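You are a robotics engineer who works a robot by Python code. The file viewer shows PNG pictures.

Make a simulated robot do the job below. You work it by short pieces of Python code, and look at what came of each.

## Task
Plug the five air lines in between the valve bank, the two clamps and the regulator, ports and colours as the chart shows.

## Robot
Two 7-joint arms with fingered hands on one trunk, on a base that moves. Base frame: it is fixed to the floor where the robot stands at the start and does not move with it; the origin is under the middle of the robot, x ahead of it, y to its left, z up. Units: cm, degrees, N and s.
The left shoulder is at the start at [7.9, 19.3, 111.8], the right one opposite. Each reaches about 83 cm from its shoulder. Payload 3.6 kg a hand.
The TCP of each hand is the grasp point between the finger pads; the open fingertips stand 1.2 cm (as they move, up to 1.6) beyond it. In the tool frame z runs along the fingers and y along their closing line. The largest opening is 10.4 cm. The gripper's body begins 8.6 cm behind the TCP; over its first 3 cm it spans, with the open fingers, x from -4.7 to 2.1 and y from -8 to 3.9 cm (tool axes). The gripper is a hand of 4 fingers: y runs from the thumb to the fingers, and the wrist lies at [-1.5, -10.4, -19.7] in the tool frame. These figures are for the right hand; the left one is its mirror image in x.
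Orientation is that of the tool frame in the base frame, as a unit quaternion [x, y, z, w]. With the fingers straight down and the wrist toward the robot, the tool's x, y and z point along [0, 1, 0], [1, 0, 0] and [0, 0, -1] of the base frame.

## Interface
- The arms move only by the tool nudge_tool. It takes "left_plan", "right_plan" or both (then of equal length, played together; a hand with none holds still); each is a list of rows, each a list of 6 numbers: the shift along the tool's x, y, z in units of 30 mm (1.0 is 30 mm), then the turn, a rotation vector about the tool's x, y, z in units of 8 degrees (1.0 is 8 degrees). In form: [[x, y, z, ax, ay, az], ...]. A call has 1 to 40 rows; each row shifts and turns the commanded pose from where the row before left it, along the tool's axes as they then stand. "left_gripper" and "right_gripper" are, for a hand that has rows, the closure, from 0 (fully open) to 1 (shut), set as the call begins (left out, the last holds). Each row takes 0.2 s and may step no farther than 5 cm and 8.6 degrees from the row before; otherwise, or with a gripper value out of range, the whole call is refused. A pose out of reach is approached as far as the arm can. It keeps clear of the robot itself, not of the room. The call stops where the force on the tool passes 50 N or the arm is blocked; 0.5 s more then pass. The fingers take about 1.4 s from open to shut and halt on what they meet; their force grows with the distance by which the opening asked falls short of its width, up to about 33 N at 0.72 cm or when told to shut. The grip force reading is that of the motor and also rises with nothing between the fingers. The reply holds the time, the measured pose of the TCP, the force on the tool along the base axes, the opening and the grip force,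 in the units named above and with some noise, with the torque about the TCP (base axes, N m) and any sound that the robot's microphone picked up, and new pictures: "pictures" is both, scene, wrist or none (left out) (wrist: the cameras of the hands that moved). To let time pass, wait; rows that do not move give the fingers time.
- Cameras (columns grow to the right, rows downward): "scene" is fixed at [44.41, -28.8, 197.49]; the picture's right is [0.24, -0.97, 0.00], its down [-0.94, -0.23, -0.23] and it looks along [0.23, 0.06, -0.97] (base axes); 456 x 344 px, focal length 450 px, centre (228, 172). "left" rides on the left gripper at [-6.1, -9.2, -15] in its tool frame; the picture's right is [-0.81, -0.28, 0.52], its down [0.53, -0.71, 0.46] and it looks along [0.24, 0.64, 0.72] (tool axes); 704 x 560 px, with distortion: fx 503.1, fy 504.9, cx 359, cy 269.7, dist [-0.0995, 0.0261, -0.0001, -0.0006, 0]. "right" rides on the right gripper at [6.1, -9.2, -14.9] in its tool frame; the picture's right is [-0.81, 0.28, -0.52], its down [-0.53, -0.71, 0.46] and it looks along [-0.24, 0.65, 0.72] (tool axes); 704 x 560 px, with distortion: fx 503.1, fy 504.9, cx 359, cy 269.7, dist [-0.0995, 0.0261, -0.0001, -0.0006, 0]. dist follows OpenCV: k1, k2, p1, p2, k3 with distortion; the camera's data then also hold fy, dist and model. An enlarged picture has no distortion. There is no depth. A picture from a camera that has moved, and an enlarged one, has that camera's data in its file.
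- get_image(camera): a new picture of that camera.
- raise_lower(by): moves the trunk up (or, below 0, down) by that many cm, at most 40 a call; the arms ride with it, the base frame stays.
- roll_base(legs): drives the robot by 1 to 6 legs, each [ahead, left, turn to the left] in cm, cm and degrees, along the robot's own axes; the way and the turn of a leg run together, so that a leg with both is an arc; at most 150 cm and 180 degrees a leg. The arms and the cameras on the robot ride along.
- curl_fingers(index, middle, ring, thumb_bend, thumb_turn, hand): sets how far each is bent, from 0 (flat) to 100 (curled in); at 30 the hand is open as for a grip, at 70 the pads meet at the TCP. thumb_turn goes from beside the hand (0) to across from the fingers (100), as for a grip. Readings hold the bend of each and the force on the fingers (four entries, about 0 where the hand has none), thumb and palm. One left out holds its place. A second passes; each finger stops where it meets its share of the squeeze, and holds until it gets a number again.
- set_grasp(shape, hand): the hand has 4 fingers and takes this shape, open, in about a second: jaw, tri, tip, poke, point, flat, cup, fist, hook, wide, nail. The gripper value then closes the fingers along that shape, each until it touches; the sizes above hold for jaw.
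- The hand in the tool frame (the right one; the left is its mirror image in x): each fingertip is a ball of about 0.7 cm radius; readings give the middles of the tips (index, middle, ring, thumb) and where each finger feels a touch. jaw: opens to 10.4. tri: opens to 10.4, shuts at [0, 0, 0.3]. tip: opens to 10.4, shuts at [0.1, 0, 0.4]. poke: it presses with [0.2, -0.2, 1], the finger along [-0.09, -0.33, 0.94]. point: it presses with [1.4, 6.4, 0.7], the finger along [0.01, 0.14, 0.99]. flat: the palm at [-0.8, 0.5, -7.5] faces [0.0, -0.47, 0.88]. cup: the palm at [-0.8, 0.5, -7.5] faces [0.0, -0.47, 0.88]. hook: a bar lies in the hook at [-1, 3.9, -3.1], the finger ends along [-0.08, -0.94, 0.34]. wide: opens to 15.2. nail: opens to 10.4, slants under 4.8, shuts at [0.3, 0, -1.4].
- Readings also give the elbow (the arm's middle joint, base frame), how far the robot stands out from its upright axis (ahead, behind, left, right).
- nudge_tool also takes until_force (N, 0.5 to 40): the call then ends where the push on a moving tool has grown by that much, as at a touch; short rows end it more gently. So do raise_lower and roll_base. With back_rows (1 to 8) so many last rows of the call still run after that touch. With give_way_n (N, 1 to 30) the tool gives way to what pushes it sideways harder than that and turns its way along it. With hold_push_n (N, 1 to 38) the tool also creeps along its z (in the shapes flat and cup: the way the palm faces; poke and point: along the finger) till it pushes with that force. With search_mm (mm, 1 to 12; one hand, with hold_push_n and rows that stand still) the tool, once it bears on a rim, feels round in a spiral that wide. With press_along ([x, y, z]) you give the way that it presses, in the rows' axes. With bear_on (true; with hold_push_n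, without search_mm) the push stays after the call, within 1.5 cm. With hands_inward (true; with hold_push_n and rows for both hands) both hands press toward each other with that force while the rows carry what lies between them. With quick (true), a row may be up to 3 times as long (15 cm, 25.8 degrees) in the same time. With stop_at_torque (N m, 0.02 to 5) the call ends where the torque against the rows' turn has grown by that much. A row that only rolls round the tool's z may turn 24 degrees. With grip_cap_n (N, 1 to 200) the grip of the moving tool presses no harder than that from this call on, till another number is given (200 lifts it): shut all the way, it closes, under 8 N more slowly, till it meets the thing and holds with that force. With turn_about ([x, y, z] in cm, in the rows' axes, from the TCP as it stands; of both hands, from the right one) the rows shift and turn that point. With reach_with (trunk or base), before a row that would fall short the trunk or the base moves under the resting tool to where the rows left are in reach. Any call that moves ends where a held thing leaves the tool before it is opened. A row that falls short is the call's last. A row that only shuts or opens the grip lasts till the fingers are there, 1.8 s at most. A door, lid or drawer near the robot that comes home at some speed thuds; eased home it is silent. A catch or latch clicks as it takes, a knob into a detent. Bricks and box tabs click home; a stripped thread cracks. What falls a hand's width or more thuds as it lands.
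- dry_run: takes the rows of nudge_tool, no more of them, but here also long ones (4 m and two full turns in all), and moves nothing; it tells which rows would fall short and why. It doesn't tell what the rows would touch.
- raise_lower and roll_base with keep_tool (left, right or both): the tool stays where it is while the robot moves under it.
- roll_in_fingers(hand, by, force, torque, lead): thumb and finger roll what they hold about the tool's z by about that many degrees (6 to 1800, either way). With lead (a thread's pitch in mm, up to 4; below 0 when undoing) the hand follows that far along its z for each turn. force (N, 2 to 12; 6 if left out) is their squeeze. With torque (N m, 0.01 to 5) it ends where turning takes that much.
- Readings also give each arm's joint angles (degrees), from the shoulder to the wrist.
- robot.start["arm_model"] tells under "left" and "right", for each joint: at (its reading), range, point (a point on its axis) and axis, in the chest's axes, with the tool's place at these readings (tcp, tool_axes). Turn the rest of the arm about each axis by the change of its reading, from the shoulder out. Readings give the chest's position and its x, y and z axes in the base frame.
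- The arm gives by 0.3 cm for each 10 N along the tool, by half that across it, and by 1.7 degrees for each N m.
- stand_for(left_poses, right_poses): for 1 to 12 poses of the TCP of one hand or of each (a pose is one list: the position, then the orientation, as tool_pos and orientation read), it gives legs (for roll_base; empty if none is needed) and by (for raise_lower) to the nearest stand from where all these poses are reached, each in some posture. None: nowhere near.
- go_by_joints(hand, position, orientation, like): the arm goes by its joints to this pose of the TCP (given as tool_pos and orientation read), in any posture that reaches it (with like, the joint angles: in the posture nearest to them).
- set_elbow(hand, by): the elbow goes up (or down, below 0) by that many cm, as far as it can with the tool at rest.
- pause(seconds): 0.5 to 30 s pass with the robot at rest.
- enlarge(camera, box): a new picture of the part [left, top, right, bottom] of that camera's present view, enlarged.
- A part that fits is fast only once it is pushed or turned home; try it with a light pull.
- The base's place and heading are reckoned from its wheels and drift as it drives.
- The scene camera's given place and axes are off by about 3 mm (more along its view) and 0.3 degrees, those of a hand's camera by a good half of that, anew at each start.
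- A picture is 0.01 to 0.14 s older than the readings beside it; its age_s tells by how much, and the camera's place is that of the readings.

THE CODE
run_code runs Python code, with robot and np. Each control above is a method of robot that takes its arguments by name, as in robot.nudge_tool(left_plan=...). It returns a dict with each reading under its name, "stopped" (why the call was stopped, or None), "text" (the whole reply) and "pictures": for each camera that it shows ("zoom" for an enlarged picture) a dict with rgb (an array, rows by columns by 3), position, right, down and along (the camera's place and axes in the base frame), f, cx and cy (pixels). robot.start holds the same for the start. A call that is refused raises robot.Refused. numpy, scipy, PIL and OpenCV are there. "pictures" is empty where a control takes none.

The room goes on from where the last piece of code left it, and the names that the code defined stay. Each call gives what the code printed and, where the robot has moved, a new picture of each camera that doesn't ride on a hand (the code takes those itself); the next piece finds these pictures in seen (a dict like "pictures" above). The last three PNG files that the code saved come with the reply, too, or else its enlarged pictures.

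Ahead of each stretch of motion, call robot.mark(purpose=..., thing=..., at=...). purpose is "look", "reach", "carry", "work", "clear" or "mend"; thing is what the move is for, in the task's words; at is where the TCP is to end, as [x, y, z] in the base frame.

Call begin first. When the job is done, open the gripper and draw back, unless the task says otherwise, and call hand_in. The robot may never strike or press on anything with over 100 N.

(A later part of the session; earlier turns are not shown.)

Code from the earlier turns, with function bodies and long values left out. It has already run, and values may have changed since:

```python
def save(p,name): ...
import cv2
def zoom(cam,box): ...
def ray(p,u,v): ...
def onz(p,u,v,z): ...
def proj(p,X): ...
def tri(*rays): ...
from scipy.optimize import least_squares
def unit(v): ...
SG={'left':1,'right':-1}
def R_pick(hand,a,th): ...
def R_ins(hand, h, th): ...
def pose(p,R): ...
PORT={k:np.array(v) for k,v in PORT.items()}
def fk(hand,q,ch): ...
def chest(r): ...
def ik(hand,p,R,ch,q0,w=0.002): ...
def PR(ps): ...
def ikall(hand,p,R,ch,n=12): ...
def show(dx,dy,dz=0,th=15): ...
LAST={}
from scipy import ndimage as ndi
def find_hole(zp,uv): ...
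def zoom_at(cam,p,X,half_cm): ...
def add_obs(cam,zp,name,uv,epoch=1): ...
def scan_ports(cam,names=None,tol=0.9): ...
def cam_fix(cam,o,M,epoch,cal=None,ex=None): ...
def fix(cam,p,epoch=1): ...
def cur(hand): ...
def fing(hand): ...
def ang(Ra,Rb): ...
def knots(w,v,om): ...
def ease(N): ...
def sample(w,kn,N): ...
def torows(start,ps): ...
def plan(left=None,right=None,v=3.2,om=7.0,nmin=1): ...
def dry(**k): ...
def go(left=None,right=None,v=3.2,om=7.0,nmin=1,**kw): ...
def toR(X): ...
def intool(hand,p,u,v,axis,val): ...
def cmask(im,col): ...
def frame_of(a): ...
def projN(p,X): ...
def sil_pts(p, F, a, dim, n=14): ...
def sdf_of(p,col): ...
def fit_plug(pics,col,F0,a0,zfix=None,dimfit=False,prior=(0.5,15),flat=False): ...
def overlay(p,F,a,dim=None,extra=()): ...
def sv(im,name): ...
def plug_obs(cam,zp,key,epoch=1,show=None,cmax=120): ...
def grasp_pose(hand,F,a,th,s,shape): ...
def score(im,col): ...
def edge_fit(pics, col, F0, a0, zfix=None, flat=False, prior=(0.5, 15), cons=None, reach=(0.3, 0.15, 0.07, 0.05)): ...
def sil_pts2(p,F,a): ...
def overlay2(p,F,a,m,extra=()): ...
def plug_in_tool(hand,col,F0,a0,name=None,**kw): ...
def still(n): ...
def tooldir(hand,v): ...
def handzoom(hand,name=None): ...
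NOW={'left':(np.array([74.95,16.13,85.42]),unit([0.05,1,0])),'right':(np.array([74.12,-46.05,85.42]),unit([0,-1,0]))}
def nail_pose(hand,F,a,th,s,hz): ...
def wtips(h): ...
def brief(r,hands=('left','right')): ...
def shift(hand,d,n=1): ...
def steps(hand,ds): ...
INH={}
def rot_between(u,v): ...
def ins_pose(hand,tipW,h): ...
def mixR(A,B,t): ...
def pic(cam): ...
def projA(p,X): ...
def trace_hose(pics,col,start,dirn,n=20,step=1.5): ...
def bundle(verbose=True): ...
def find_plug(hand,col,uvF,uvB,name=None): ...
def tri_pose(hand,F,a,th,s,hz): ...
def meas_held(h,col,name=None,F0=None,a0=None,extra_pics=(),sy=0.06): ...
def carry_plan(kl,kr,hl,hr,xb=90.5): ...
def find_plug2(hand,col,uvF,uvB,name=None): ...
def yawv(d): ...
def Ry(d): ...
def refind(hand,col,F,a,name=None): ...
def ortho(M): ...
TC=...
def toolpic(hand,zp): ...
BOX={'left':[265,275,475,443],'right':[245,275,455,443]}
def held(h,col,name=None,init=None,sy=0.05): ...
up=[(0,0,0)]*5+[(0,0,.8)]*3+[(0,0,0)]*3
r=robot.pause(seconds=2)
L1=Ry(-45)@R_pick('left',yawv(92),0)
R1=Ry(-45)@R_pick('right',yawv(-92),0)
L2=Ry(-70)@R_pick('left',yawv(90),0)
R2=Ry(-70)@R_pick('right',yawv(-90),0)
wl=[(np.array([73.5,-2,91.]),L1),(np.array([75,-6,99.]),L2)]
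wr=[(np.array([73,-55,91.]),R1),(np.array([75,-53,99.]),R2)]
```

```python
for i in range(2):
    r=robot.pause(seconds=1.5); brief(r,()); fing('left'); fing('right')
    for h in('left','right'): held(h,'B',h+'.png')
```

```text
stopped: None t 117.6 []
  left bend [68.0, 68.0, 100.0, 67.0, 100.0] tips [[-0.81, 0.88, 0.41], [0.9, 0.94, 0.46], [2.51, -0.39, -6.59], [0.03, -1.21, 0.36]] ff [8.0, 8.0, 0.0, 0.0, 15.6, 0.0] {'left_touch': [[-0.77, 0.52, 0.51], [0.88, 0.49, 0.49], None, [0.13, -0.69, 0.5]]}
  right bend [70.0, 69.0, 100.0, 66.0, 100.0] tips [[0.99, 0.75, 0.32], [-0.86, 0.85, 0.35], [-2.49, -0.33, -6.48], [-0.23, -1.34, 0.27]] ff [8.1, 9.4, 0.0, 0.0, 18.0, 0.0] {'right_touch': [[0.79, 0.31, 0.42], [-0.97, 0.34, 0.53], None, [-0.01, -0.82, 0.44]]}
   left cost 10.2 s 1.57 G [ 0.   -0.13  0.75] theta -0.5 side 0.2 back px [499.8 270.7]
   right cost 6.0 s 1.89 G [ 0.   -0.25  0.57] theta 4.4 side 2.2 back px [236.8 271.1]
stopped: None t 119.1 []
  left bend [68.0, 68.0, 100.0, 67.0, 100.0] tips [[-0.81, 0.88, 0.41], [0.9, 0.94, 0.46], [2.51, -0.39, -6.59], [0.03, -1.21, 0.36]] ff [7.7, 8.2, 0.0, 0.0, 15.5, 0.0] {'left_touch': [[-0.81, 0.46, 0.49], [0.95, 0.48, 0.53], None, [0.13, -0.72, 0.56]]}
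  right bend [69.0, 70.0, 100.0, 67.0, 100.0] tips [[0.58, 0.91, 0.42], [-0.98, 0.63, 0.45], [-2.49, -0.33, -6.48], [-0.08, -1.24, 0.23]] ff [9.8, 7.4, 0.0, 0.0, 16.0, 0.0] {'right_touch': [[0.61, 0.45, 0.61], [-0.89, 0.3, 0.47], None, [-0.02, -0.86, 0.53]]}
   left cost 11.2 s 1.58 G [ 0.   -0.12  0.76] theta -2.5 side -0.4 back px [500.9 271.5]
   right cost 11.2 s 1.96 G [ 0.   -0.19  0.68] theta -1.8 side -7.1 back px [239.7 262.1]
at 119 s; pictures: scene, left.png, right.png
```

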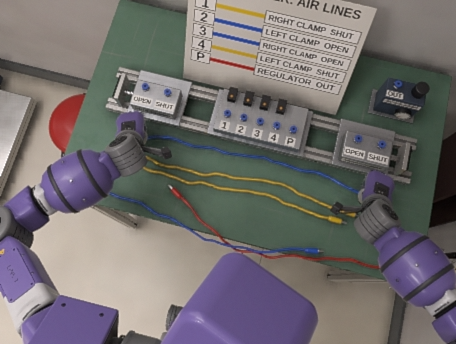

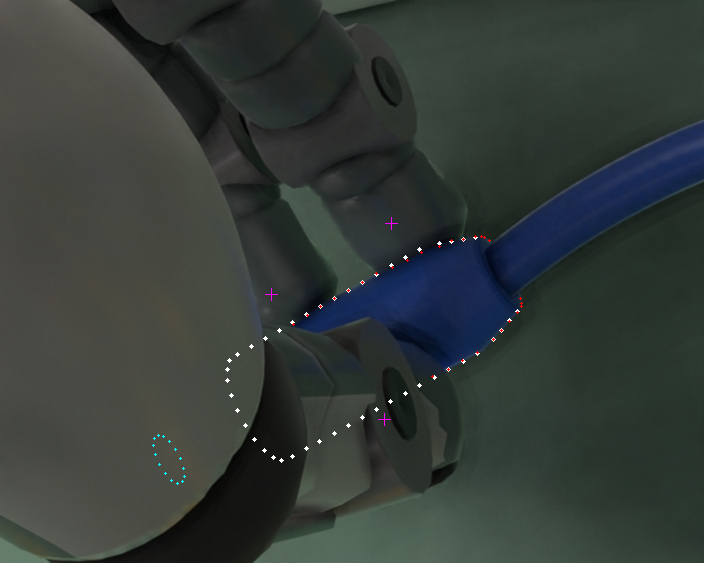

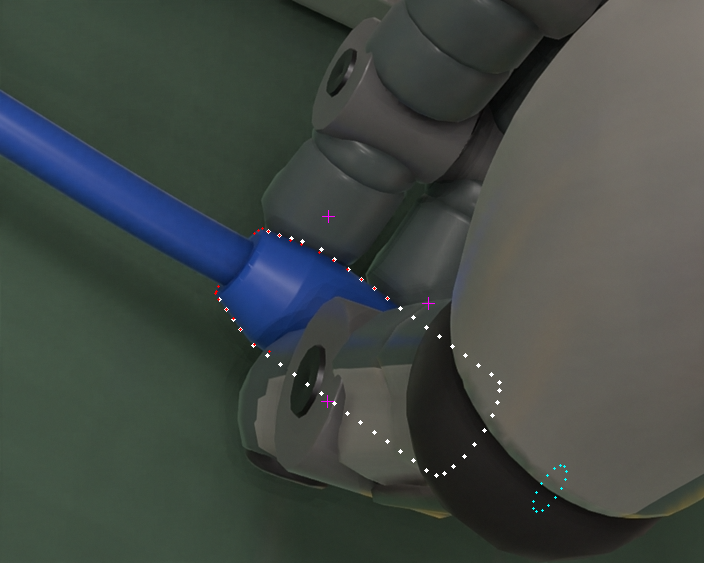

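```python
r=go(left=wl,right=wr,v=2,om=5.5); fing('left'); fing('right')
for h in('left','right'): held(h,'B',h+'.png')
```

```text
stopped: stopped in row 17 (right hand): the held thing left the tool; the commanded pose is now the measured one t 123.1 ['heard: thud']
  left [74.86, -5.47, 97.6] [0.587, 0.595, 0.389, 0.388] F [0.6, -0.1, -1.3]  T [0.0, 0.01, 0.0] open 0.43 grip 9.6 q [46.1, 58.0, -60.9, 117.2, -67.0, -61.5, 113.6] elb [35.43, 17.51, 104.29]
  right [74.72, -53.2, 97.42] [0.592, 0.589, 0.388, 0.39] F [0.0, -0.2, -0.4]  T [-0.01, 0.0, -0.01] open 0.0 grip 17.8 q [67.4, 67.3, -87.2, 115.0, -65.8, -68.5, 127.3] elb [36.62, -73.62, 110.5]
   left err [-0.14  0.53 -1.4 ] 3.42 rows 17
   right err [-0.28 -0.2  -1.58] 3.26 rows 17
clock: 123.1
left_tool_pos: [74.86, -5.47, 97.6]
left_orientation: [0.587, 0.595, 0.389, 0.388]
left_contact_force: [0.6, -0.1, -1.3]
left_torque: [0.0, 0.01, 0.0]
left_opening: 0.43
left_finger_force: 9.6
left_shape: tri
left_bend: [69.0, 70.0, 100.0, 67.0, 100.0]
left_finger forces: [6.6, 6.8, 0.1, 0.1, 13.2, 0.0]
left_fingertips: [[-0.87, 0.8, 0.43], [0.71, 0.77, 0.32], [2.51, -0.39, -6.59], [0.03, -1.08, 0.27]]
left_touch: [[-0.85, 0.43, 0.61], [0.67, 0.46, 0.61], -, [-0.04, -0.65, 0.53]]
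left_joint angles: [46.1, 58.0, -60.9, 117.2, -67.0, -61.5, 113.6]
left_elbow: [35.43, 17.51, 104.29]
right_tool_pos: [74.72, -53.2, 97.42]
right_orientation: [0.592, 0.589, 0.388, 0.39]
right_contact_force: [0.0, -0.2, -0.4]
right_torque: [-0.01, 0.0, -0.01]
right_opening: 0.0
right_finger_force: 17.8
right_shape: tri
right_bend: [70.0, 71.0, 95.0, 70.0, 100.0]
right_finger forces: [0.1, 0.1, 0.0, 0.0, 0.0, 0.0]
right_fingertips: [[0.85, 0.42, 0.36], [-0.96, 0.41, 0.43], [-2.56, -0.7, -5.51], [-0.03, -0.46, 0.22]]
right_joint angles: [67.4, 67.3, -87.2, 115.0, -65.8, -68.5, 127.3]
right_elbow: [36.62, -73.62, 110.5]
left joints allow a turn about the tool's z of: [80.0, -200.0]
right joints allow a turn about the tool's z of: [190.0, -90.0]
trunk travel left (down, up): [-44.1, 9.5]
robot x, y, heading: [20.84, -26.61, -0.3]
stands out: [55.8, 26.0, 51.8, 53.6]
chest position: [24.85, -26.92, 121.9]
chest axes: [[0.9118, -0.0039, -0.4107], [0.0043, 1.0, 0.0], [0.4107, -0.0017, 0.9118]]
heard: thud
stopped in row 17 (right hand): the held thing left the tool; the commanded pose is now the measured one
  left bend [69.0, 70.0, 100.0, 67.0, 100.0] tips [[-0.87, 0.8, 0.43], [0.71, 0.77, 0.32], [2.51, -0.39, -6.59], [0.03, -1.08, 0.27]] ff [6.6, 6.8, 0.1, 0.1, 13.2, 0.0] {'left_touch': [[-0.85, 0.43, 0.61], [0.67, 0.46, 0.61], None, [-0.04, -0.65, 0.53]]}
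  right bend [70.0, 71.0, 95.0, 70.0, 100.0] tips [[0.85, 0.42, 0.36], [-0.96, 0.41, 0.43], [-2.56, -0.7, -5.51], [-0.03, -0.46, 0.22]] ff [0.1, 0.1, 0.0, 0.0, 0.0, 0.0] {}
   left cost 4.5 s 1.55 G [ 0.   -0.12  0.99] theta -3.2 side -0.6 back px [512.2 276.7]
   right cost 31.7 s 1.74 G [ 0.   -0.05  0.73] theta 12.3 side -12.6 back px [249.8 223.7]
at 124 s; pictures: scene, left.png, right.png
```

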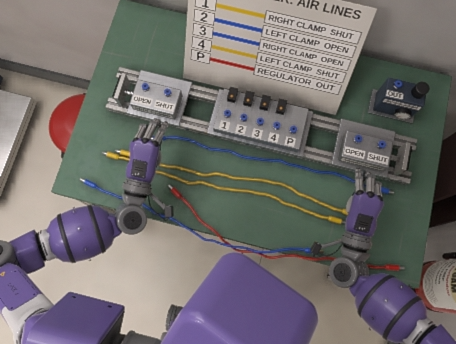

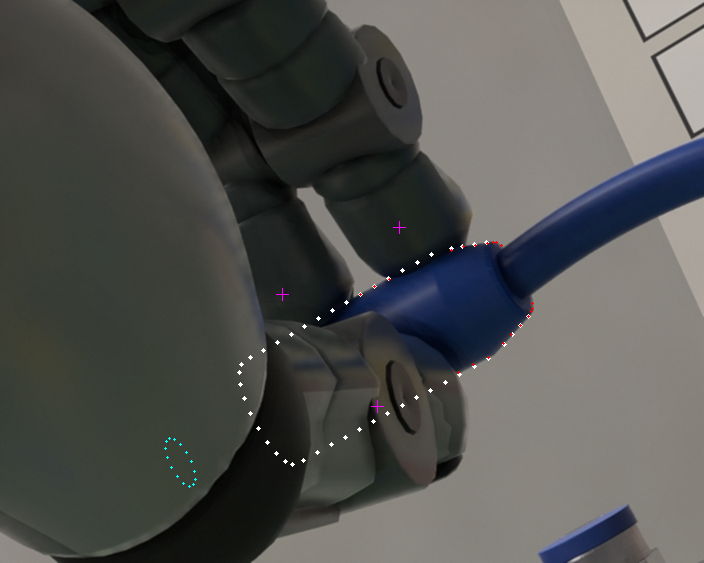

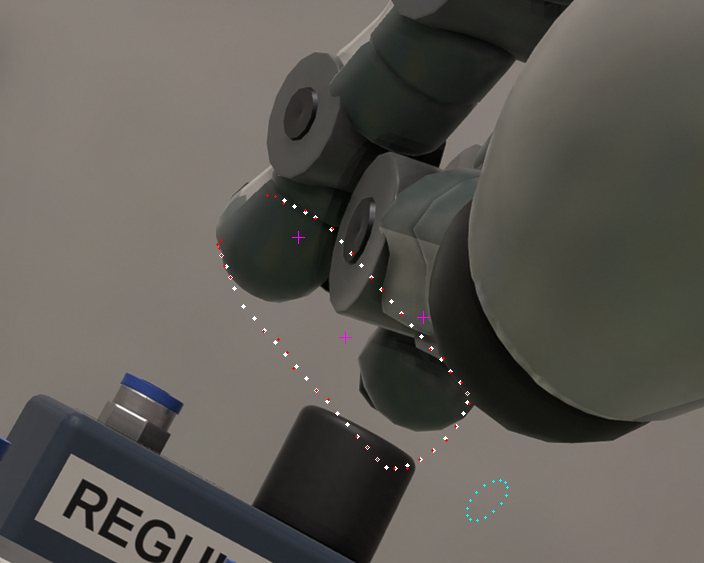

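```python
robot.mark(purpose='mend',thing='left plug of the blue air line: set it down before it slips',at=[72.8,2,86.5])
Lm=Ry(-45)@R_pick('left',yawv(90),0); Le=Ry(-5)@R_pick('left',yawv(90),0)
r=go(left=[(np.array([71.8,-2,90.5]),Lm),(np.array([72.5,2.5,86.75]),Le)],v=2.6,om=8,left_gripper=1.0,grip_cap_n=6,pictures='wrist'); fing('left')
save(r['pictures']['left'],'left.png'); save(pic('right'),'right.png'); save(zoom('scene',[110,100,420,250]),'a.png')
```

```text
stopped: None t 126.8 []
  left [72.64, 2.54, 86.74] [0.709, 0.704, 0.029, 0.031] F [-0.3, 0.2, 0.7]  T [0.01, -0.02, -0.02] open 0.0 grip 5.9 q [71.8, 69.2, -69.1, 110.8, 34.4, -49.1, 57.8] elb [37.66, 20.58, 113.05]
   left err [ 0.14  0.04 -0.01] 0.46 rows 12
  left bend [70.0, 71.0, 100.0, 70.0, 100.0] tips [[-0.81, 0.29, 0.49], [0.83, 0.24, 0.21], [2.5, -0.41, -6.49], [-0.03, -0.47, 0.37]] ff [0.0, 0.0, 0.1, 0.0, 0.1, 0.0] {}
at 127 s; pictures: scene, left.png, right.png, a.png
```

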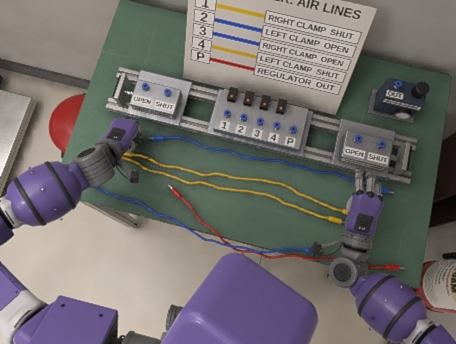

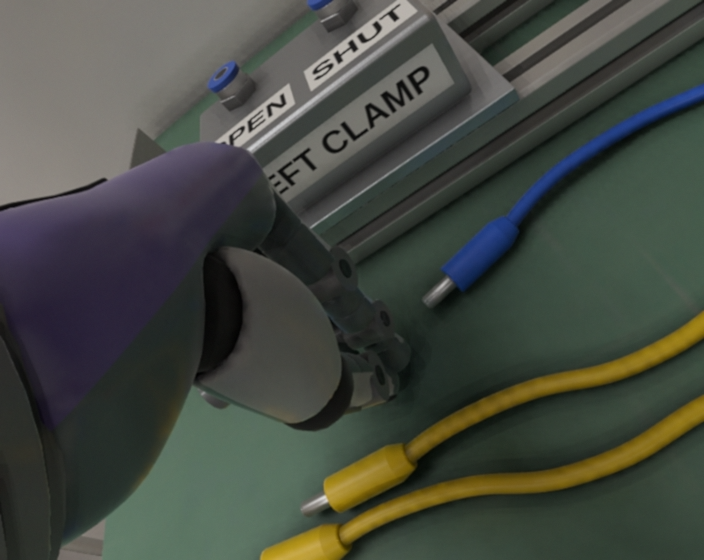

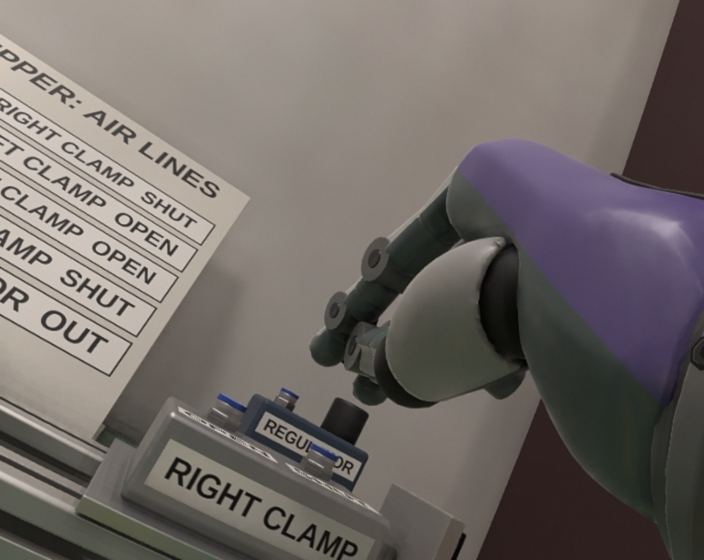

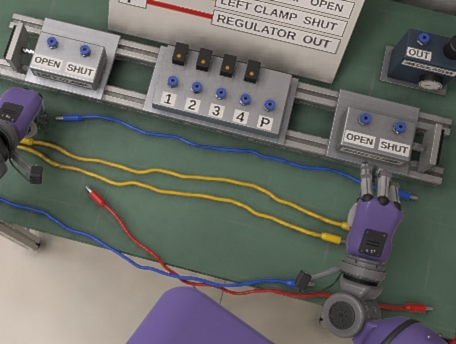

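```python
def topview(x0=52,x1=104,y0=-78,y1=22,z=85.4,k=12,name='a.png',extra=None):
    tiles=[fix('scene',zoom('scene',b)) for b in([40,40,192,155],[150,40,302,155],[280,60,432,175],[40,130,192,245],[150,140,302,255],[280,160,432,275],[150,200,302,315],[304,200,456,315],[304,50,456,165])]
    ys=np.arange(y1,y0,-1/k); xs=np.arange(x1,x0,-1/k); Y,X=np.meshgrid(ys,xs); W=np.stack([X,Y,np.full_like(X,z)],-1)
    out=np.zeros(X.shape+(3,),np.uint8); best=np.full(X.shape,-1.)
    for p in tiles:
        uv=projN(p,W); m=np.minimum(np.minimum(uv[...,0],456-uv[...,0]),np.minimum(uv[...,1],344-uv[...,1]))
        im=cv2.remap(p['rgb'],(uv[...,0]-.5).astype(np.float32),(uv[...,1]-.5).astype(np.float32),cv2.INTER_CUBIC); s=(m>best)&(m>0); out[s]=im[s]; best[s]=m[s]
    raw=out.copy()
    for y in range(int(np.ceil(y0/10))*10,y1,10):
        u=int((y1-y)*k); cv2.line(out,(u,0),(u,8),(255,255,255),1); cv2.putText(out,str(y),(u-10,20),0,0.4,(255,255,255),1)
        for x in range(int(np.ceil(x0/5))*5,x1,5): cv2.drawMarker(out,(u,int((x1-x)*k)),(255,255,255),cv2.MARKER_CROSS,5,1)
    for x in range(int(np.ceil(x0/5))*5,x1,5): cv2.putText(out,str(x),(2,int((x1-x)*k)+4),0,0.4,(255,255,255),1)
    sv(out,name); return raw
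tv=topview(x1=96,k=14)
NOW['left']=find_plug('left','B',(452,279),(512,221),'b.png')
```

```text
left F [75.04 -1.38 85.53] a [-0.25  0.97 -0.  ] cost 4.1 n 46 | tool F [-3.9   2.32  1.42] a [ 0.97 -0.26 -0.02] cam [ -6.11  -9.2  -15.2 ]
   yaw 104.5
at 132 s; pictures: a.png, b.png
```

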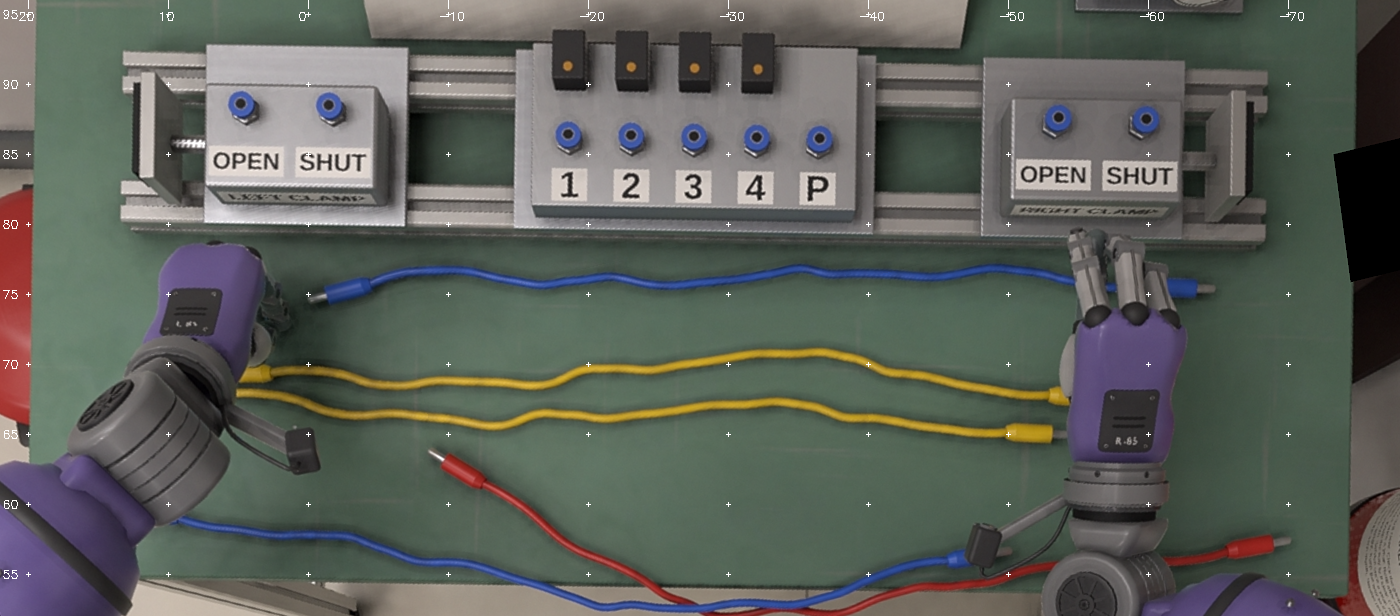

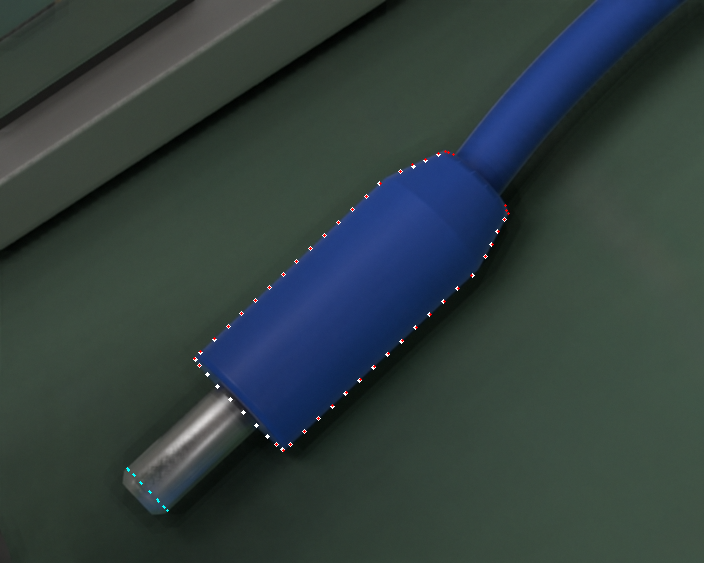

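```python
STEM=1.4
robot.mark(purpose='mend',thing='blue air line: draw its hose off the rail',at=[68,-13,87])
r=robot.set_grasp(shape='nail',hand='right'); brief(r,('right',))
RLd=Ry(7)@R_pick('left',yawv(88),0); pLd=np.array([77.25,-14.2,85.98])-RLd@np.array([-0.9,5.88,0.3]); print(pLd)
RH=R_pick('right',yawv(-90),-15)
PLc,RLc=cur('left'); PRc,RRc=cur('right')
wl=[(PLc+[-1,-1,3.5],RLc),(pLd+[-0.8,3,4.5],RLd),(pLd+[-0.1,0,2.2],RLd)]
wr=[(np.array([72,-46,98.]),mixR(RRc,RH,.5)),(np.array([72,-38,95.]),RH)]
r=go(left=wl,right=wr,v=2,om=6,left_gripper=0.0,right_gripper=0.8,pictures='wrist'); wtips('left'); fing('right')
save(r['pictures']['left'],'left.png')
```

```text
stopped: None t 132.7 []
  right [74.71, -53.2, 97.42] [0.592, 0.589, 0.388, 0.39] F [-0.2, 0.6, 0.1]  T [0.02, 0.01, 0.02] open 9.61 grip 0.1 q [67.3, 67.2, -87.3, 114.9, -65.9, -68.5, 127.4] elb [36.62, -73.62, 110.5]
[ 71.49 -13.1   86.99]
stopped: None t 136.2 []
  left [71.28, -12.96, 89.16] [0.717, 0.695, -0.043, -0.042] F [-0.1, -0.5, 0.3]  T [0.0, 0.01, -0.02] open 9.8 grip 0.0 q [82.4, 46.3, -71.5, 112.2, 41.8, -78.2, 62.5] elb [47.33, 13.19, 109.51]
  right [72.01, -37.95, 94.99] [0.699, 0.703, 0.091, -0.093] F [0.0, -0.2, -0.3]  T [0.0, 0.02, -0.02] open 2.08 grip 0.1 q [97.0, 53.0, -83.7, 118.7, 46.3, -62.5, 78.1] elb [46.87, -69.62, 115.08]
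   left err [-0.11  0.14 -0.03] 0.24 rows 15
   right err [ 0.01  0.05 -0.01] 0.37 rows 15
  left index [ 76.88 -14.05  88.12] thumb [ 65.26 -12.69  89.68] touch []
  right bend [72.0, 93.0, 95.0, 50.0, 100.0] tips [[0.23, 1.81, -1.26], [-0.88, -0.38, -4.67], [-2.48, -0.69, -5.54], [0.19, -1.89, -1.47]] ff [0.0, 0.1, 0.0, 0.0, 0.0, 0.0] {}
at 136 s; pictures: scene, left.png
```

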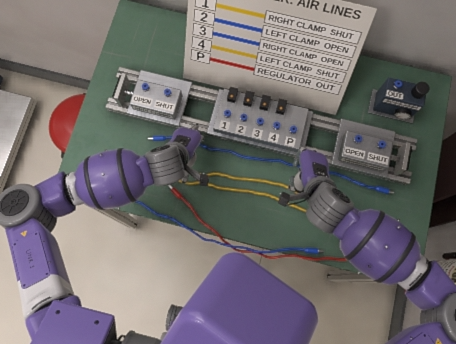

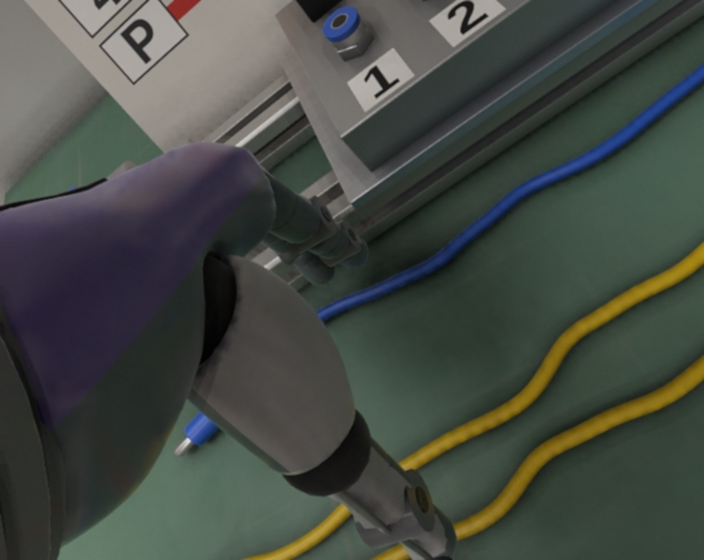

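```python
scan_ports('left',['1','2']); scan_ports('right',['1','2','3','4','P'])
dl=[(0.3,0,-.9),(0.05,0,-.8),(-.05,0,-.45),(-.8,0,0),(-1.1,0,0),(-1.1,0,0),(-.8,0,0)]
r=robot.nudge_tool(left_plan=steps('left',dl),until_force=7,pictures='wrist'); brief(r,('left',)); fing('left'); wtips('left')
save(r['pictures']['left'],'left.png')
```

```text
left {'1': array([0.05, 0.07])}
right {'1': array([ 0.14, -0.01]), '2': array([ 0.12, -0.01]), '3': array([ 0.1 , -0.01]), '4': array([ 0.08, -0.01]), 'P': array([ 0.06, -0.01])}
stopped: None t 141.9 []
  left [67.82, -12.96, 86.98] [0.716, 0.696, -0.042, -0.042] F [0.3, -0.1, 0.0]  T [0.01, 0.04, -0.04] open 9.74 grip 0.0 q [77.6, 49.0, -72.3, 118.3, 37.0, -78.3, 66.5] elb [45.49, 14.26, 108.64]
  left bend [31.0, 30.0, 95.0, 34.0, 98.0] tips [[-0.91, 5.72, 0.36], [0.83, 5.84, 0.37], [2.47, -0.71, -5.61], [0.07, -5.94, 0.21]] ff [0.0, 0.1, 0.0, 0.1, 0.0, 0.0] {}
  left index [ 73.43 -14.03  85.95] thumb [ 61.9  -12.72  87.48] touch []
at 142 s; pictures: scene, left.png
```

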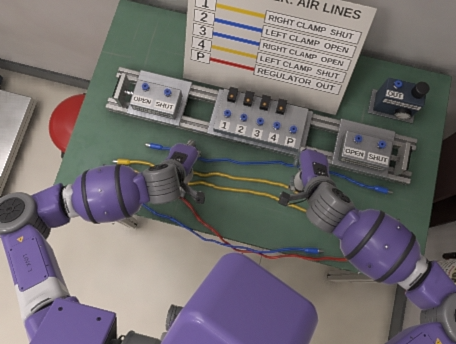

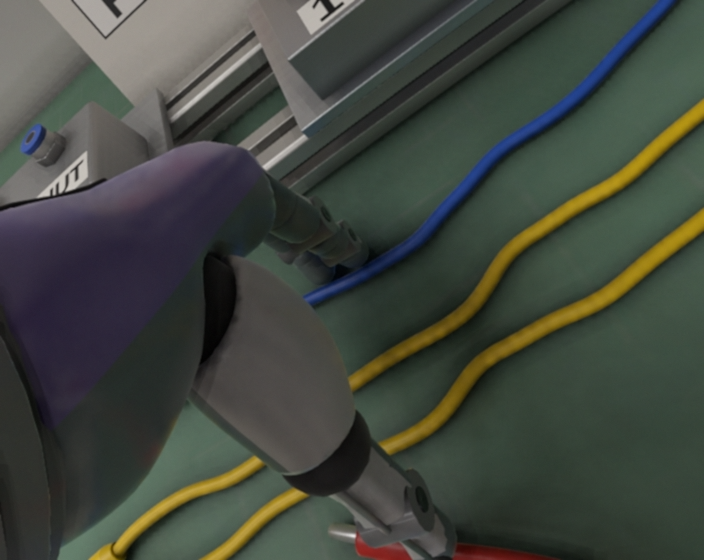

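```python
robot.mark(purpose='reach',thing='hose of the blue air line, behind its left plug',at=[72.6,-12,85])
PLc,RLc=cur('left'); PRc,RRc=cur('right')
RW=R_pick('left',yawv(90),-10)
wl=[(PLc+[0.6,0.5,3],RLc),(np.array([70.5,-2,94.]),mixR(RLc,RW,.7)),(np.array([71,3,94.]),RW)]
wr=[(PRc+[0,4,0],RH),(np.array([72.3,-20,93.]),RH),(np.array([72.4,-12.5,89.5]),RH)]
r=go(left=wl,right=wr,v=2.2,om=6,pictures='wrist')
save(r['pictures']['left'],'left.png'); save(r['pictures']['right'],'right.png')
def hose_on_table(hand,col,z=85.25,ys=range(-30,10,1)):
    p=pic(hand); m=cmask(p['rgb'],col); m=ndi.binary_erosion(m,iterations=1); yy,xx=np.nonzero(m)
    W=np.array([onz(p,u+.5,v+.5,z) for u,v in list(zip(xx,yy))[::5]]); return W
for h in('left','right'):
  for col in 'BY':
    W=hose_on_table(h,col); W=W[(W[:,0]<79)&(W[:,0]>(70.5 if col=='B' else 67.6))]
    print(h,col,[(y,float(np.median(W[np.abs(W[:,1]-y)<.3,0]).round(1))) for y in range(-20,2,1) if (np.abs(W[:,1]-y)<.3).sum()>3])
```

```text
stopped: None t 145.4 []
  left [71.1, 3.13, 94.05] [0.707, 0.702, -0.063, 0.06] F [-1.0, 0.1, 0.3]  T [0.0, 0.03, 0.04] open 9.74 grip 0.1 q [76.3, 76.3, -61.6, 112.8, 61.8, -50.7, 44.8] elb [35.68, 22.41, 116.01]
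  right [72.54, -12.55, 89.63] [0.703, 0.699, 0.09, -0.091] F [-0.4, 0.2, 0.0]  T [0.01, 0.0, 0.03] open 2.08 grip 0.1 q [92.8, 7.2, -88.1, 90.6, 32.0, -73.6, 93.9] elb [55.89, -47.31, 109.72]
   left err [0.1  0.13 0.05] 0.47 rows 15
   right err [ 0.14 -0.05  0.13] 0.44 rows 15
left B [(-13, 73.2), (-12, 73.4), (-11, 73.5), (-10, 73.5), (-9, 73.5), (-8, 73.5), (-7, 73.5), (-6, 73.3), (-5, 73.0), (-4, 72.7), (-3, 72.5), (-2, 72.3)]
left Y [(-9, 68.4), (-8, 68.1), (-7, 67.9), (-6, 67.8), (-5, 67.8), (-4, 67.8), (-3, 68.0), (-2, 68.1), (-1, 68.1), (0, 68.0), (1, 67.9)]
right B [(-12, 73.4), (-11, 73.6), (-10, 73.6), (-9, 73.7), (-8, 73.7), (-7, 73.6), (-6, 73.5), (-5, 73.3), (-4, 72.8), (-3, 72.7), (-2, 72.6), (-1, 72.5)]
right Y [(-20, 69.8), (-19, 69.6), (-18, 69.1), (-17, 68.7), (-16, 68.6), (-15, 68.6), (-14, 68.7), (-13, 68.7), (-12, 68.6), (-11, 68.6), (-10, 68.6), (-9, 68.5), (-8, 68.2), (-7, 68.0), (-6, 67.9), (-5, 67.8), (-4, 67.9), (-3, 68.0), (-2, 68.2), (-1, 68.2)]
at 147 s; pictures: scene, left.png, right.png
```

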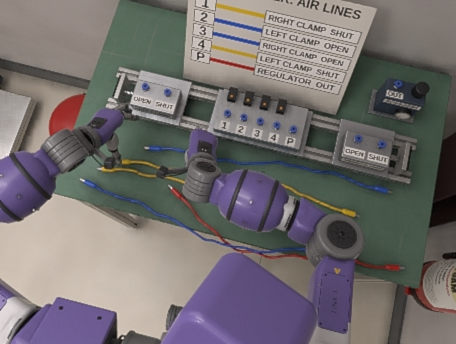

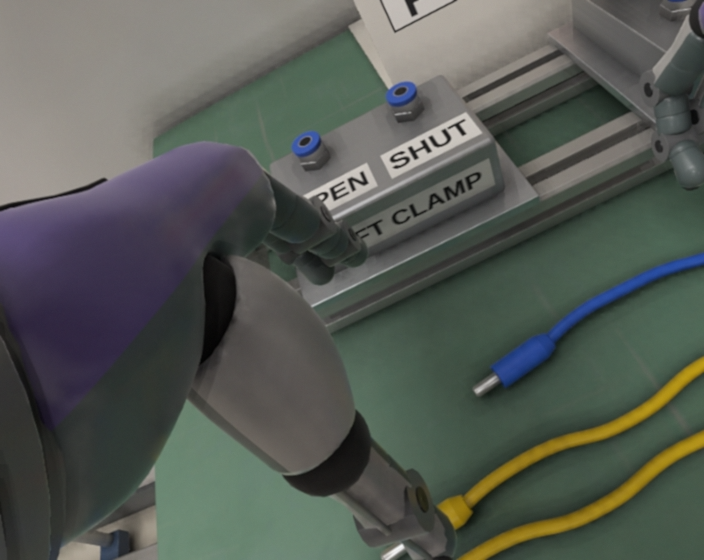

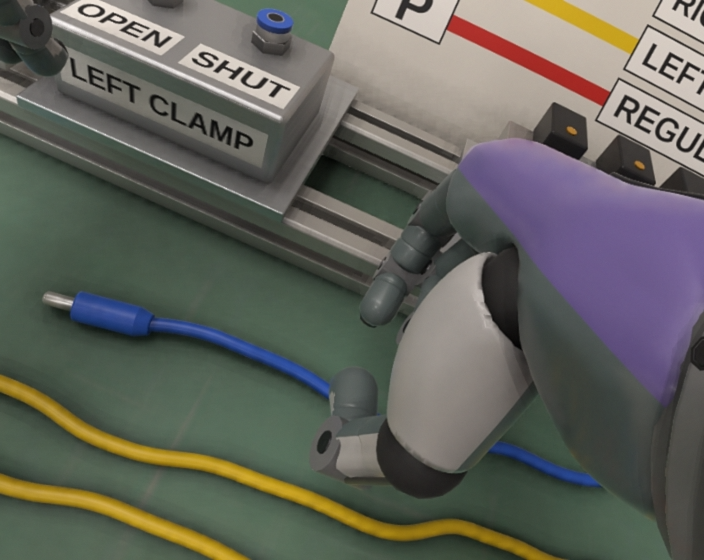

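```python
scan_ports('left',['LO','LS']); scan_ports('right',['LO','LS'])
RH2=R_pick('right',yawv(-94),-12); pH=np.array([72.9,-11.7,86.2])-RH2@np.array([0.22,-0.05,-1.37])
r=go(right=[(pH+[0,0,1.5],RH2),(pH,RH2)],v=1.2,until_force=5); wtips('right'); fing('right')
r=robot.nudge_tool(right_plan=still(5),hold_push_n=3); brief(r,('right',)); fing('right'); wtips('right'); handzoom('right','a.png')
r=robot.nudge_tool(right_plan=still(10),right_gripper=1.0,grip_cap_n=4,hold_push_n=3); brief(r,('right',)); fing('right'); wtips('right'); _=handzoom('right','b.png')
```

```text
left {'LO': array([0.04, 0.  ]), 'LS': array([ 0.05, -0.  ])}
right {'LS': array([ 0.12, -0.03])}
stopped: None t 151.9 []
  right [73.01, -11.64, 84.91] [0.725, 0.68, 0.081, -0.074] F [-0.4, 0.2, -0.3]  T [0.03, -0.01, 0.0] open 2.08 grip 0.0 q [89.1, 2.1, -91.4, 81.7, 27.7, -72.3, 97.0] elb [54.77, -44.34, 107.88]
   right err [ 0.06 -0.01  0.1 ] 0.69 rows 8
  right index [ 74.81 -11.81  86.2 ] thumb [ 71.11 -11.65  86.38] touch []
  right bend [72.0, 93.0, 95.0, 50.0, 100.0] tips [[0.23, 1.81, -1.26], [-0.88, -0.38, -4.67], [-2.48, -0.69, -5.54], [0.19, -1.89, -1.47]] ff [0.1, 0.0, 0.0, 0.1, 0.0, 0.0] {}
stopped: None t 153.4 []
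  right [72.99, -11.47, 84.44] [0.725, 0.68, 0.081, -0.075] F [-0.2, -0.3, 0.9] [-0.21, -0.05, 0.6] T [0.02, 0.1, 0.01] open 2.07 grip 0.0 q [88.6, 1.7, -91.6, 80.8, 27.3, -71.6, 96.9] elb [54.97, -44.13, 107.58]
  right bend [72.0, 93.0, 95.0, 50.0, 100.0] tips [[0.23, 1.81, -1.26], [-0.88, -0.38, -4.67], [-2.48, -0.69, -5.54], [0.19, -1.89, -1.47]] ff [0.0, 0.1, 0.1, 0.1, 0.0, 0.1] {}
  right index [ 74.79 -11.64  85.72] thumb [ 71.09 -11.49  85.91] touch []
stopped: None t 157.1 []
  right [72.9, -11.53, 84.46] [0.725, 0.68, 0.081, -0.075] F [-0.1, -0.2, 1.4] [-0.73, -0.33, 2.62] T [-0.01, 0.04, -0.02] open 0.01 grip 4.1 q [88.5, 1.7, -91.6, 80.7, 27.2, -71.6, 96.9] elb [54.59, -44.41, 107.75]
  right bend [76.0, 98.0, 100.0, 50.0, 100.0] tips [[0.41, 0.47, -1.28], [-0.87, -0.36, -5.5], [-2.49, -0.62, -6.19], [0.24, -1.27, -1.54]] ff [0.0, 0.0, 0.0, 0.0, 1.5, 0.0] {'right_touch': [None, None, None, [-0.1, -0.71, -0.75]]}
  right index [ 73.37 -11.44  85.8 ] thumb [ 71.62 -11.55  86.01] touch [array([ 72.17, -11.75,  85.17])]
at 157 s; pictures: scene, a.png, b.png
```

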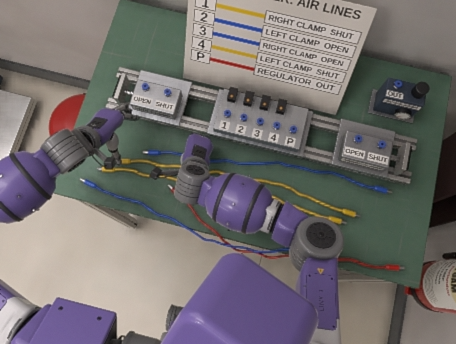

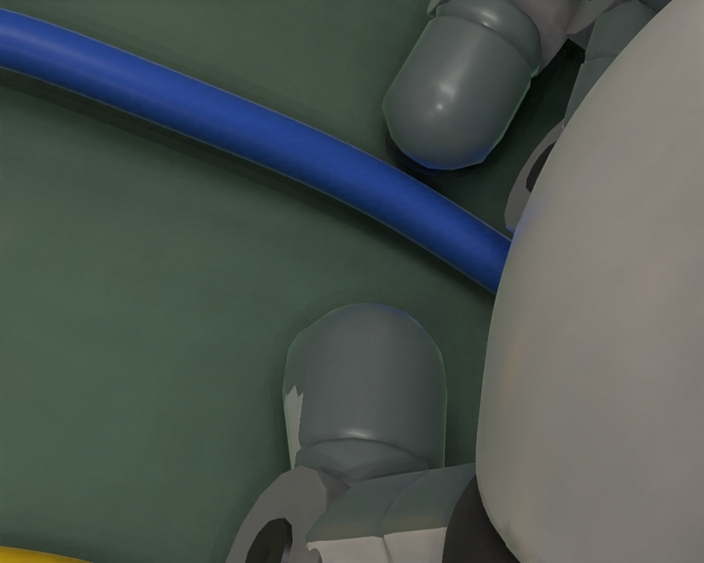

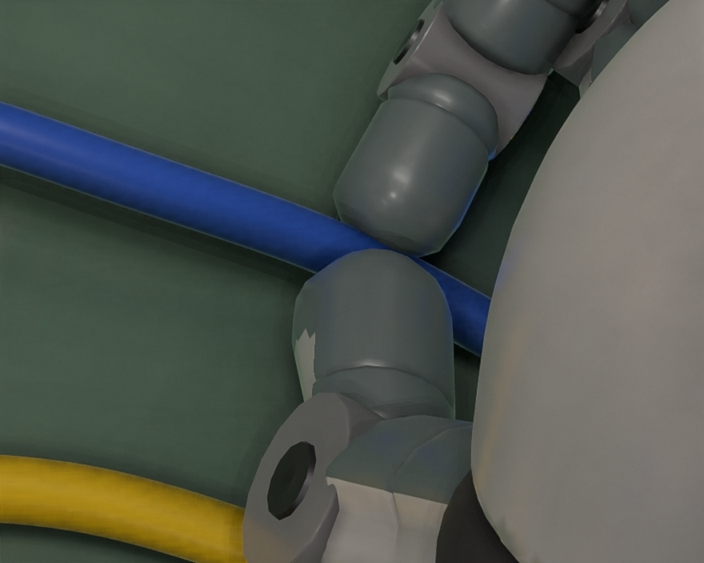

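```python
robot.mark(purpose='carry',thing='hose of the blue air line: raise it so its plug can be gripped deep',at=[72,-9.5,90.5])
r=robot.nudge_tool(right_plan=still(4)+steps('right',[(0,0,.5),(0,0,.8),(-.1,.2,1.0),(-.2,.4,1.3),(-.3,.5,1.3),(-.2,.5,1.0)]),right_gripper=1.0,grip_cap_n=8,pictures='wrist'); brief(r,('right',)); fing('right'); wtips('right')
save(r['pictures']['right'],'right.png'); save(pic('left'),'left.png')
```

```text
stopped: None t 159.7 []
  right [72.13, -9.77, 90.06] [0.725, 0.68, 0.081, -0.074] F [-0.7, 0.4, -1.0]  T [0.01, -0.01, 0.03] open 0.01 grip 3.2 q [92.3, -0.1, -87.2, 84.9, 30.7, -79.3, 95.5] elb [55.59, -43.15, 109.6]
  right bend [76.0, 98.0, 100.0, 50.0, 100.0] tips [[0.52, 0.39, -1.37], [-0.86, -0.37, -5.41], [-2.49, -0.62, -6.19], [0.37, -1.27, -1.4]] ff [0.0, 0.1, 0.1, 0.0, 0.0, 0.0] {}
  right index [72.53 -9.59 91.51] thumb [70.86 -9.63 91.5 ] touch []
at 160 s; pictures: scene, right.png, left.png
```

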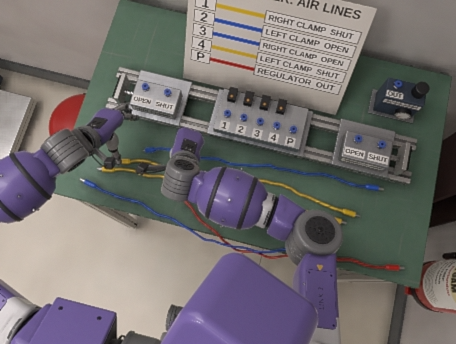

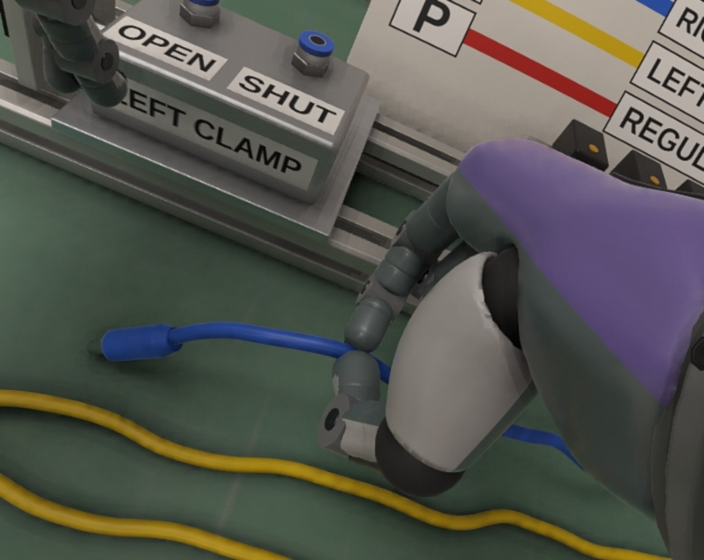

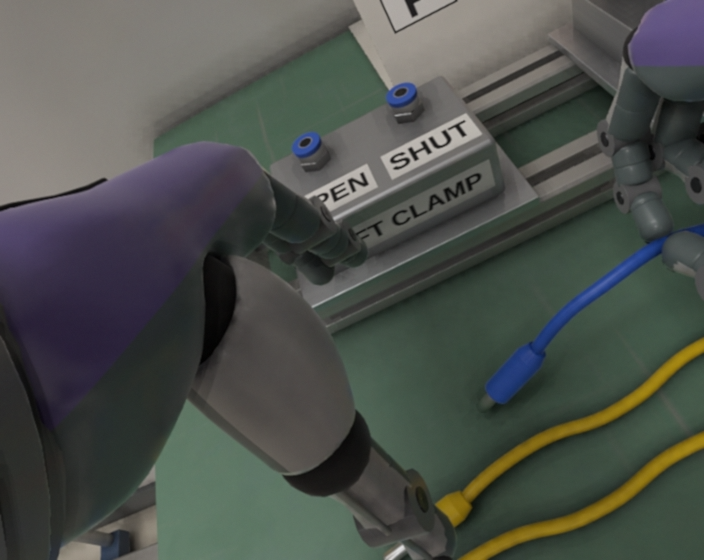

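```python
def multi_fit(col,F0,a0,cams=('left','right','scene'),name='a.png',half=3.5,reach=(0.5,0.3,0.15,0.08,0.06),**kw):
    pics=[fix(c,zoom_at(c,pic(c),F0-a0*1.3,half)) for c in cams]
    F,a,m,c=edge_fit(pics,col,F0,a0,reach=reach,**kw)
    if name: sv(np.hstack([cv2.resize(overlay2(p,F,a,mm),(560,440)) for p,mm in zip(pics,m)]),name)
    print('F',F,'a',a,'tip',F+a*STEM,'dip',round(np.degrees(np.arcsin(-a[2])),1),'yaw',round(np.degrees(np.arctan2(a[1],a[0])),1),'cost',c)
    return F,a
pl,pr=pic('left'),pic('right')
F0,e=tri(ray(pl,496,394),ray(pr,106,346)); B0,e2=tri(ray(pl,538,349),ray(pr,173,338)); print(F0,B0,e,e2)
F,a=multi_fit('B',F0,unit(F0-B0))
```

```text
[70.91 -0.82 86.83] [71.26 -3.3  88.72] [0.037, 0.037] [0.032, 0.032]
F [71.1  -0.94 86.7 ] a [ 0.    0.7  -0.71] tip [71.1   0.05 85.7 ] dip 45.5 yaw 89.6 cost 46.8
at 162 s; pictures: a.png
```

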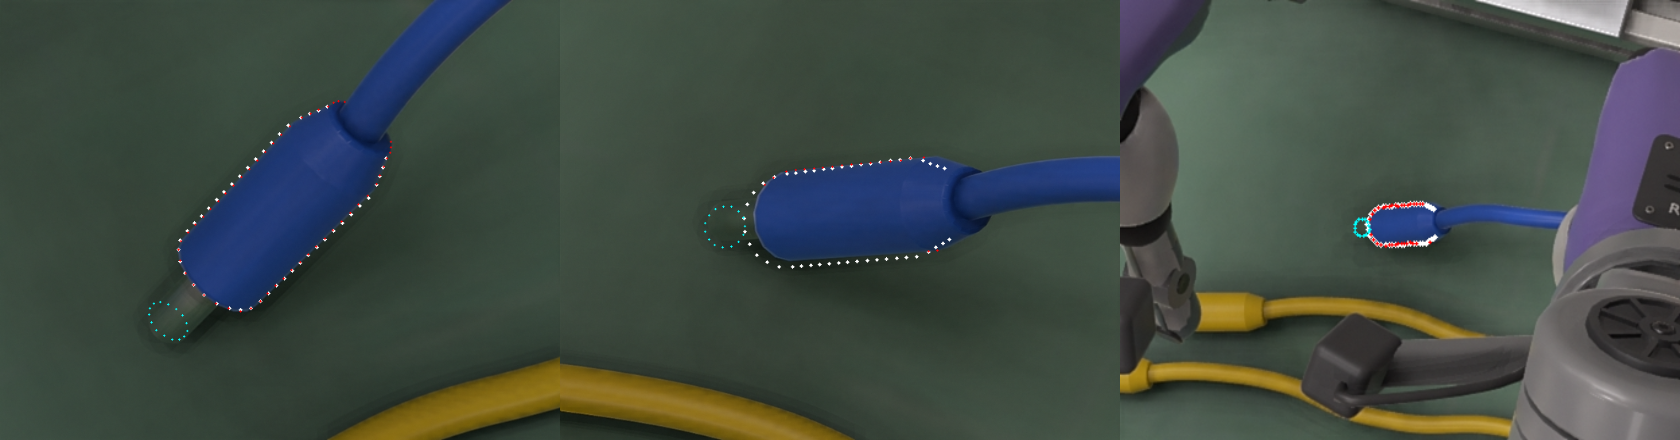

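```python
def edges_of(p,s,F,a,rc,off):
    X=sil_pts2(p,F,a); uv=projN(p,X)+off; d=(F-p['position'])@p['along']; k=p['f']/d
    hull=cv2.convexHull(uv.astype(np.float32))[:,0].astype(float); cen=uv.mean(0); A=hull; E=np.roll(hull,-1,0)-hull; L=np.linalg.norm(E,axis=1)+1e-9
    t=np.clip(((uv[:,None]-A)*E).sum(-1)/L**2,0,1); dd=np.linalg.norm(A+t[...,None]*E-uv[:,None],axis=-1)-1e-3*L; j=dd.argmin(1)
    N=np.stack([E[j,1],-E[j,0]],1)/L[j,None]; N*=np.sign((N*(uv-cen)).sum(1))[:,None]
    ts=np.arange(-rc*k,rc*k+.1,0.5)
    prof=ndi.map_coordinates(s,[uv[:,1,None]-.5+ts*N[:,1,None],uv[:,0,None]-.5+ts*N[:,0,None]],order=1,mode='nearest')
    g=-np.gradient(prof,axis=1); j=g.argmax(1); gm=g.max(1)
    ok=(gm>0.3*np.percentile(gm,80))&(j>0)&(j<len(ts)-1)
    return uv+N*ts[j][:,None],N,ok,k
def joint_fit(pics,col,F0,a0,so=None,cons=None,reach=(0.5,0.35,0.2,0.1,0.07,0.06),prior=(0.7,15)):
    n=len(pics); so=so or [0.1]*n; sc=[score(p['rgb'],col) for p in pics]; e1,e2=frame_of(a0); v=np.zeros(5+2*n)
    un=lambda v:(F0+v[:3],unit(a0+v[3]*e1+v[4]*e2),v[5:].reshape(n,2))
    ks=[p['f']/((F0-p['position'])@p['along']) for p in pics]
    for rc in reach:
        F,a,O=un(v); meas=[edges_of(p,s,F,a,max(rc,2.5/k),o*k) for p,s,o,k in zip(pics,sc,O,ks)]
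        def f(v):
            F,a,O=un(v); res=[]
            for p,(E,N,ok,_),o,k,sg in zip(pics,meas,O,ks,so):
                e=((projN(p,sil_pts2(p,F,a))+o*k-E)*N).sum(1)[ok]/k; c=max(0.015,rc/4,0.6/k)
                res+=list(np.sign(e)*np.sqrt(np.log1p((e/c)**2))*c/max(0.02,1/k))+list(o/sg)
            res+=list(v[:3]/prior[0])+list(v[3:5]/np.radians(prior[1]))
            if cons: res+=list(cons(F,a))
            return np.array(res)
        s_=least_squares(f,v,x_scale=0.1); v=s_.x
    F,a,O=un(v); out=[]
    for p,o,k in zip(pics,O,ks): q=dict(p); q['cx']=p['cx']+o[0]*k; q['cy']=p['cy']+o[1]*k; out.append(q)
    return F,a,meas,out,O,round(2*s_.cost,1)
def multi_fit(col,F0,a0,cams=('left','right','scene'),name='a.png',half=3.5,**kw):
    pics=[fix(c,zoom_at(c,pic(c),F0-a0*1.3,half)) for c in cams]
    F,a,m,pp,O,c=joint_fit(pics,col,F0,a0,**kw)
    if name: sv(np.hstack([cv2.resize(overlay2(p,F,a,mm),(560,440)) for p,mm in zip(pp,m)]),name)
    print('F',F,'a',a,'tip',F+a*STEM,'dip',round(np.degrees(np.arcsin(-a[2])),1),'yaw',round(np.degrees(np.arctan2(a[1],a[0])),1),'cost',c,'offs',O.ravel())
    return F,a
F,a=multi_fit('B',F0,unit(F0-B0))
```

```text
F [71.3  -0.85 86.17] a [-0.05  0.76 -0.65] tip [71.22  0.22 85.27] dip 40.2 yaw 93.8 cost 18.6 offs [ 0.06  0.01  0.03 -0.11 -0.05  0.06]
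at 165 s; pictures: a.png
```

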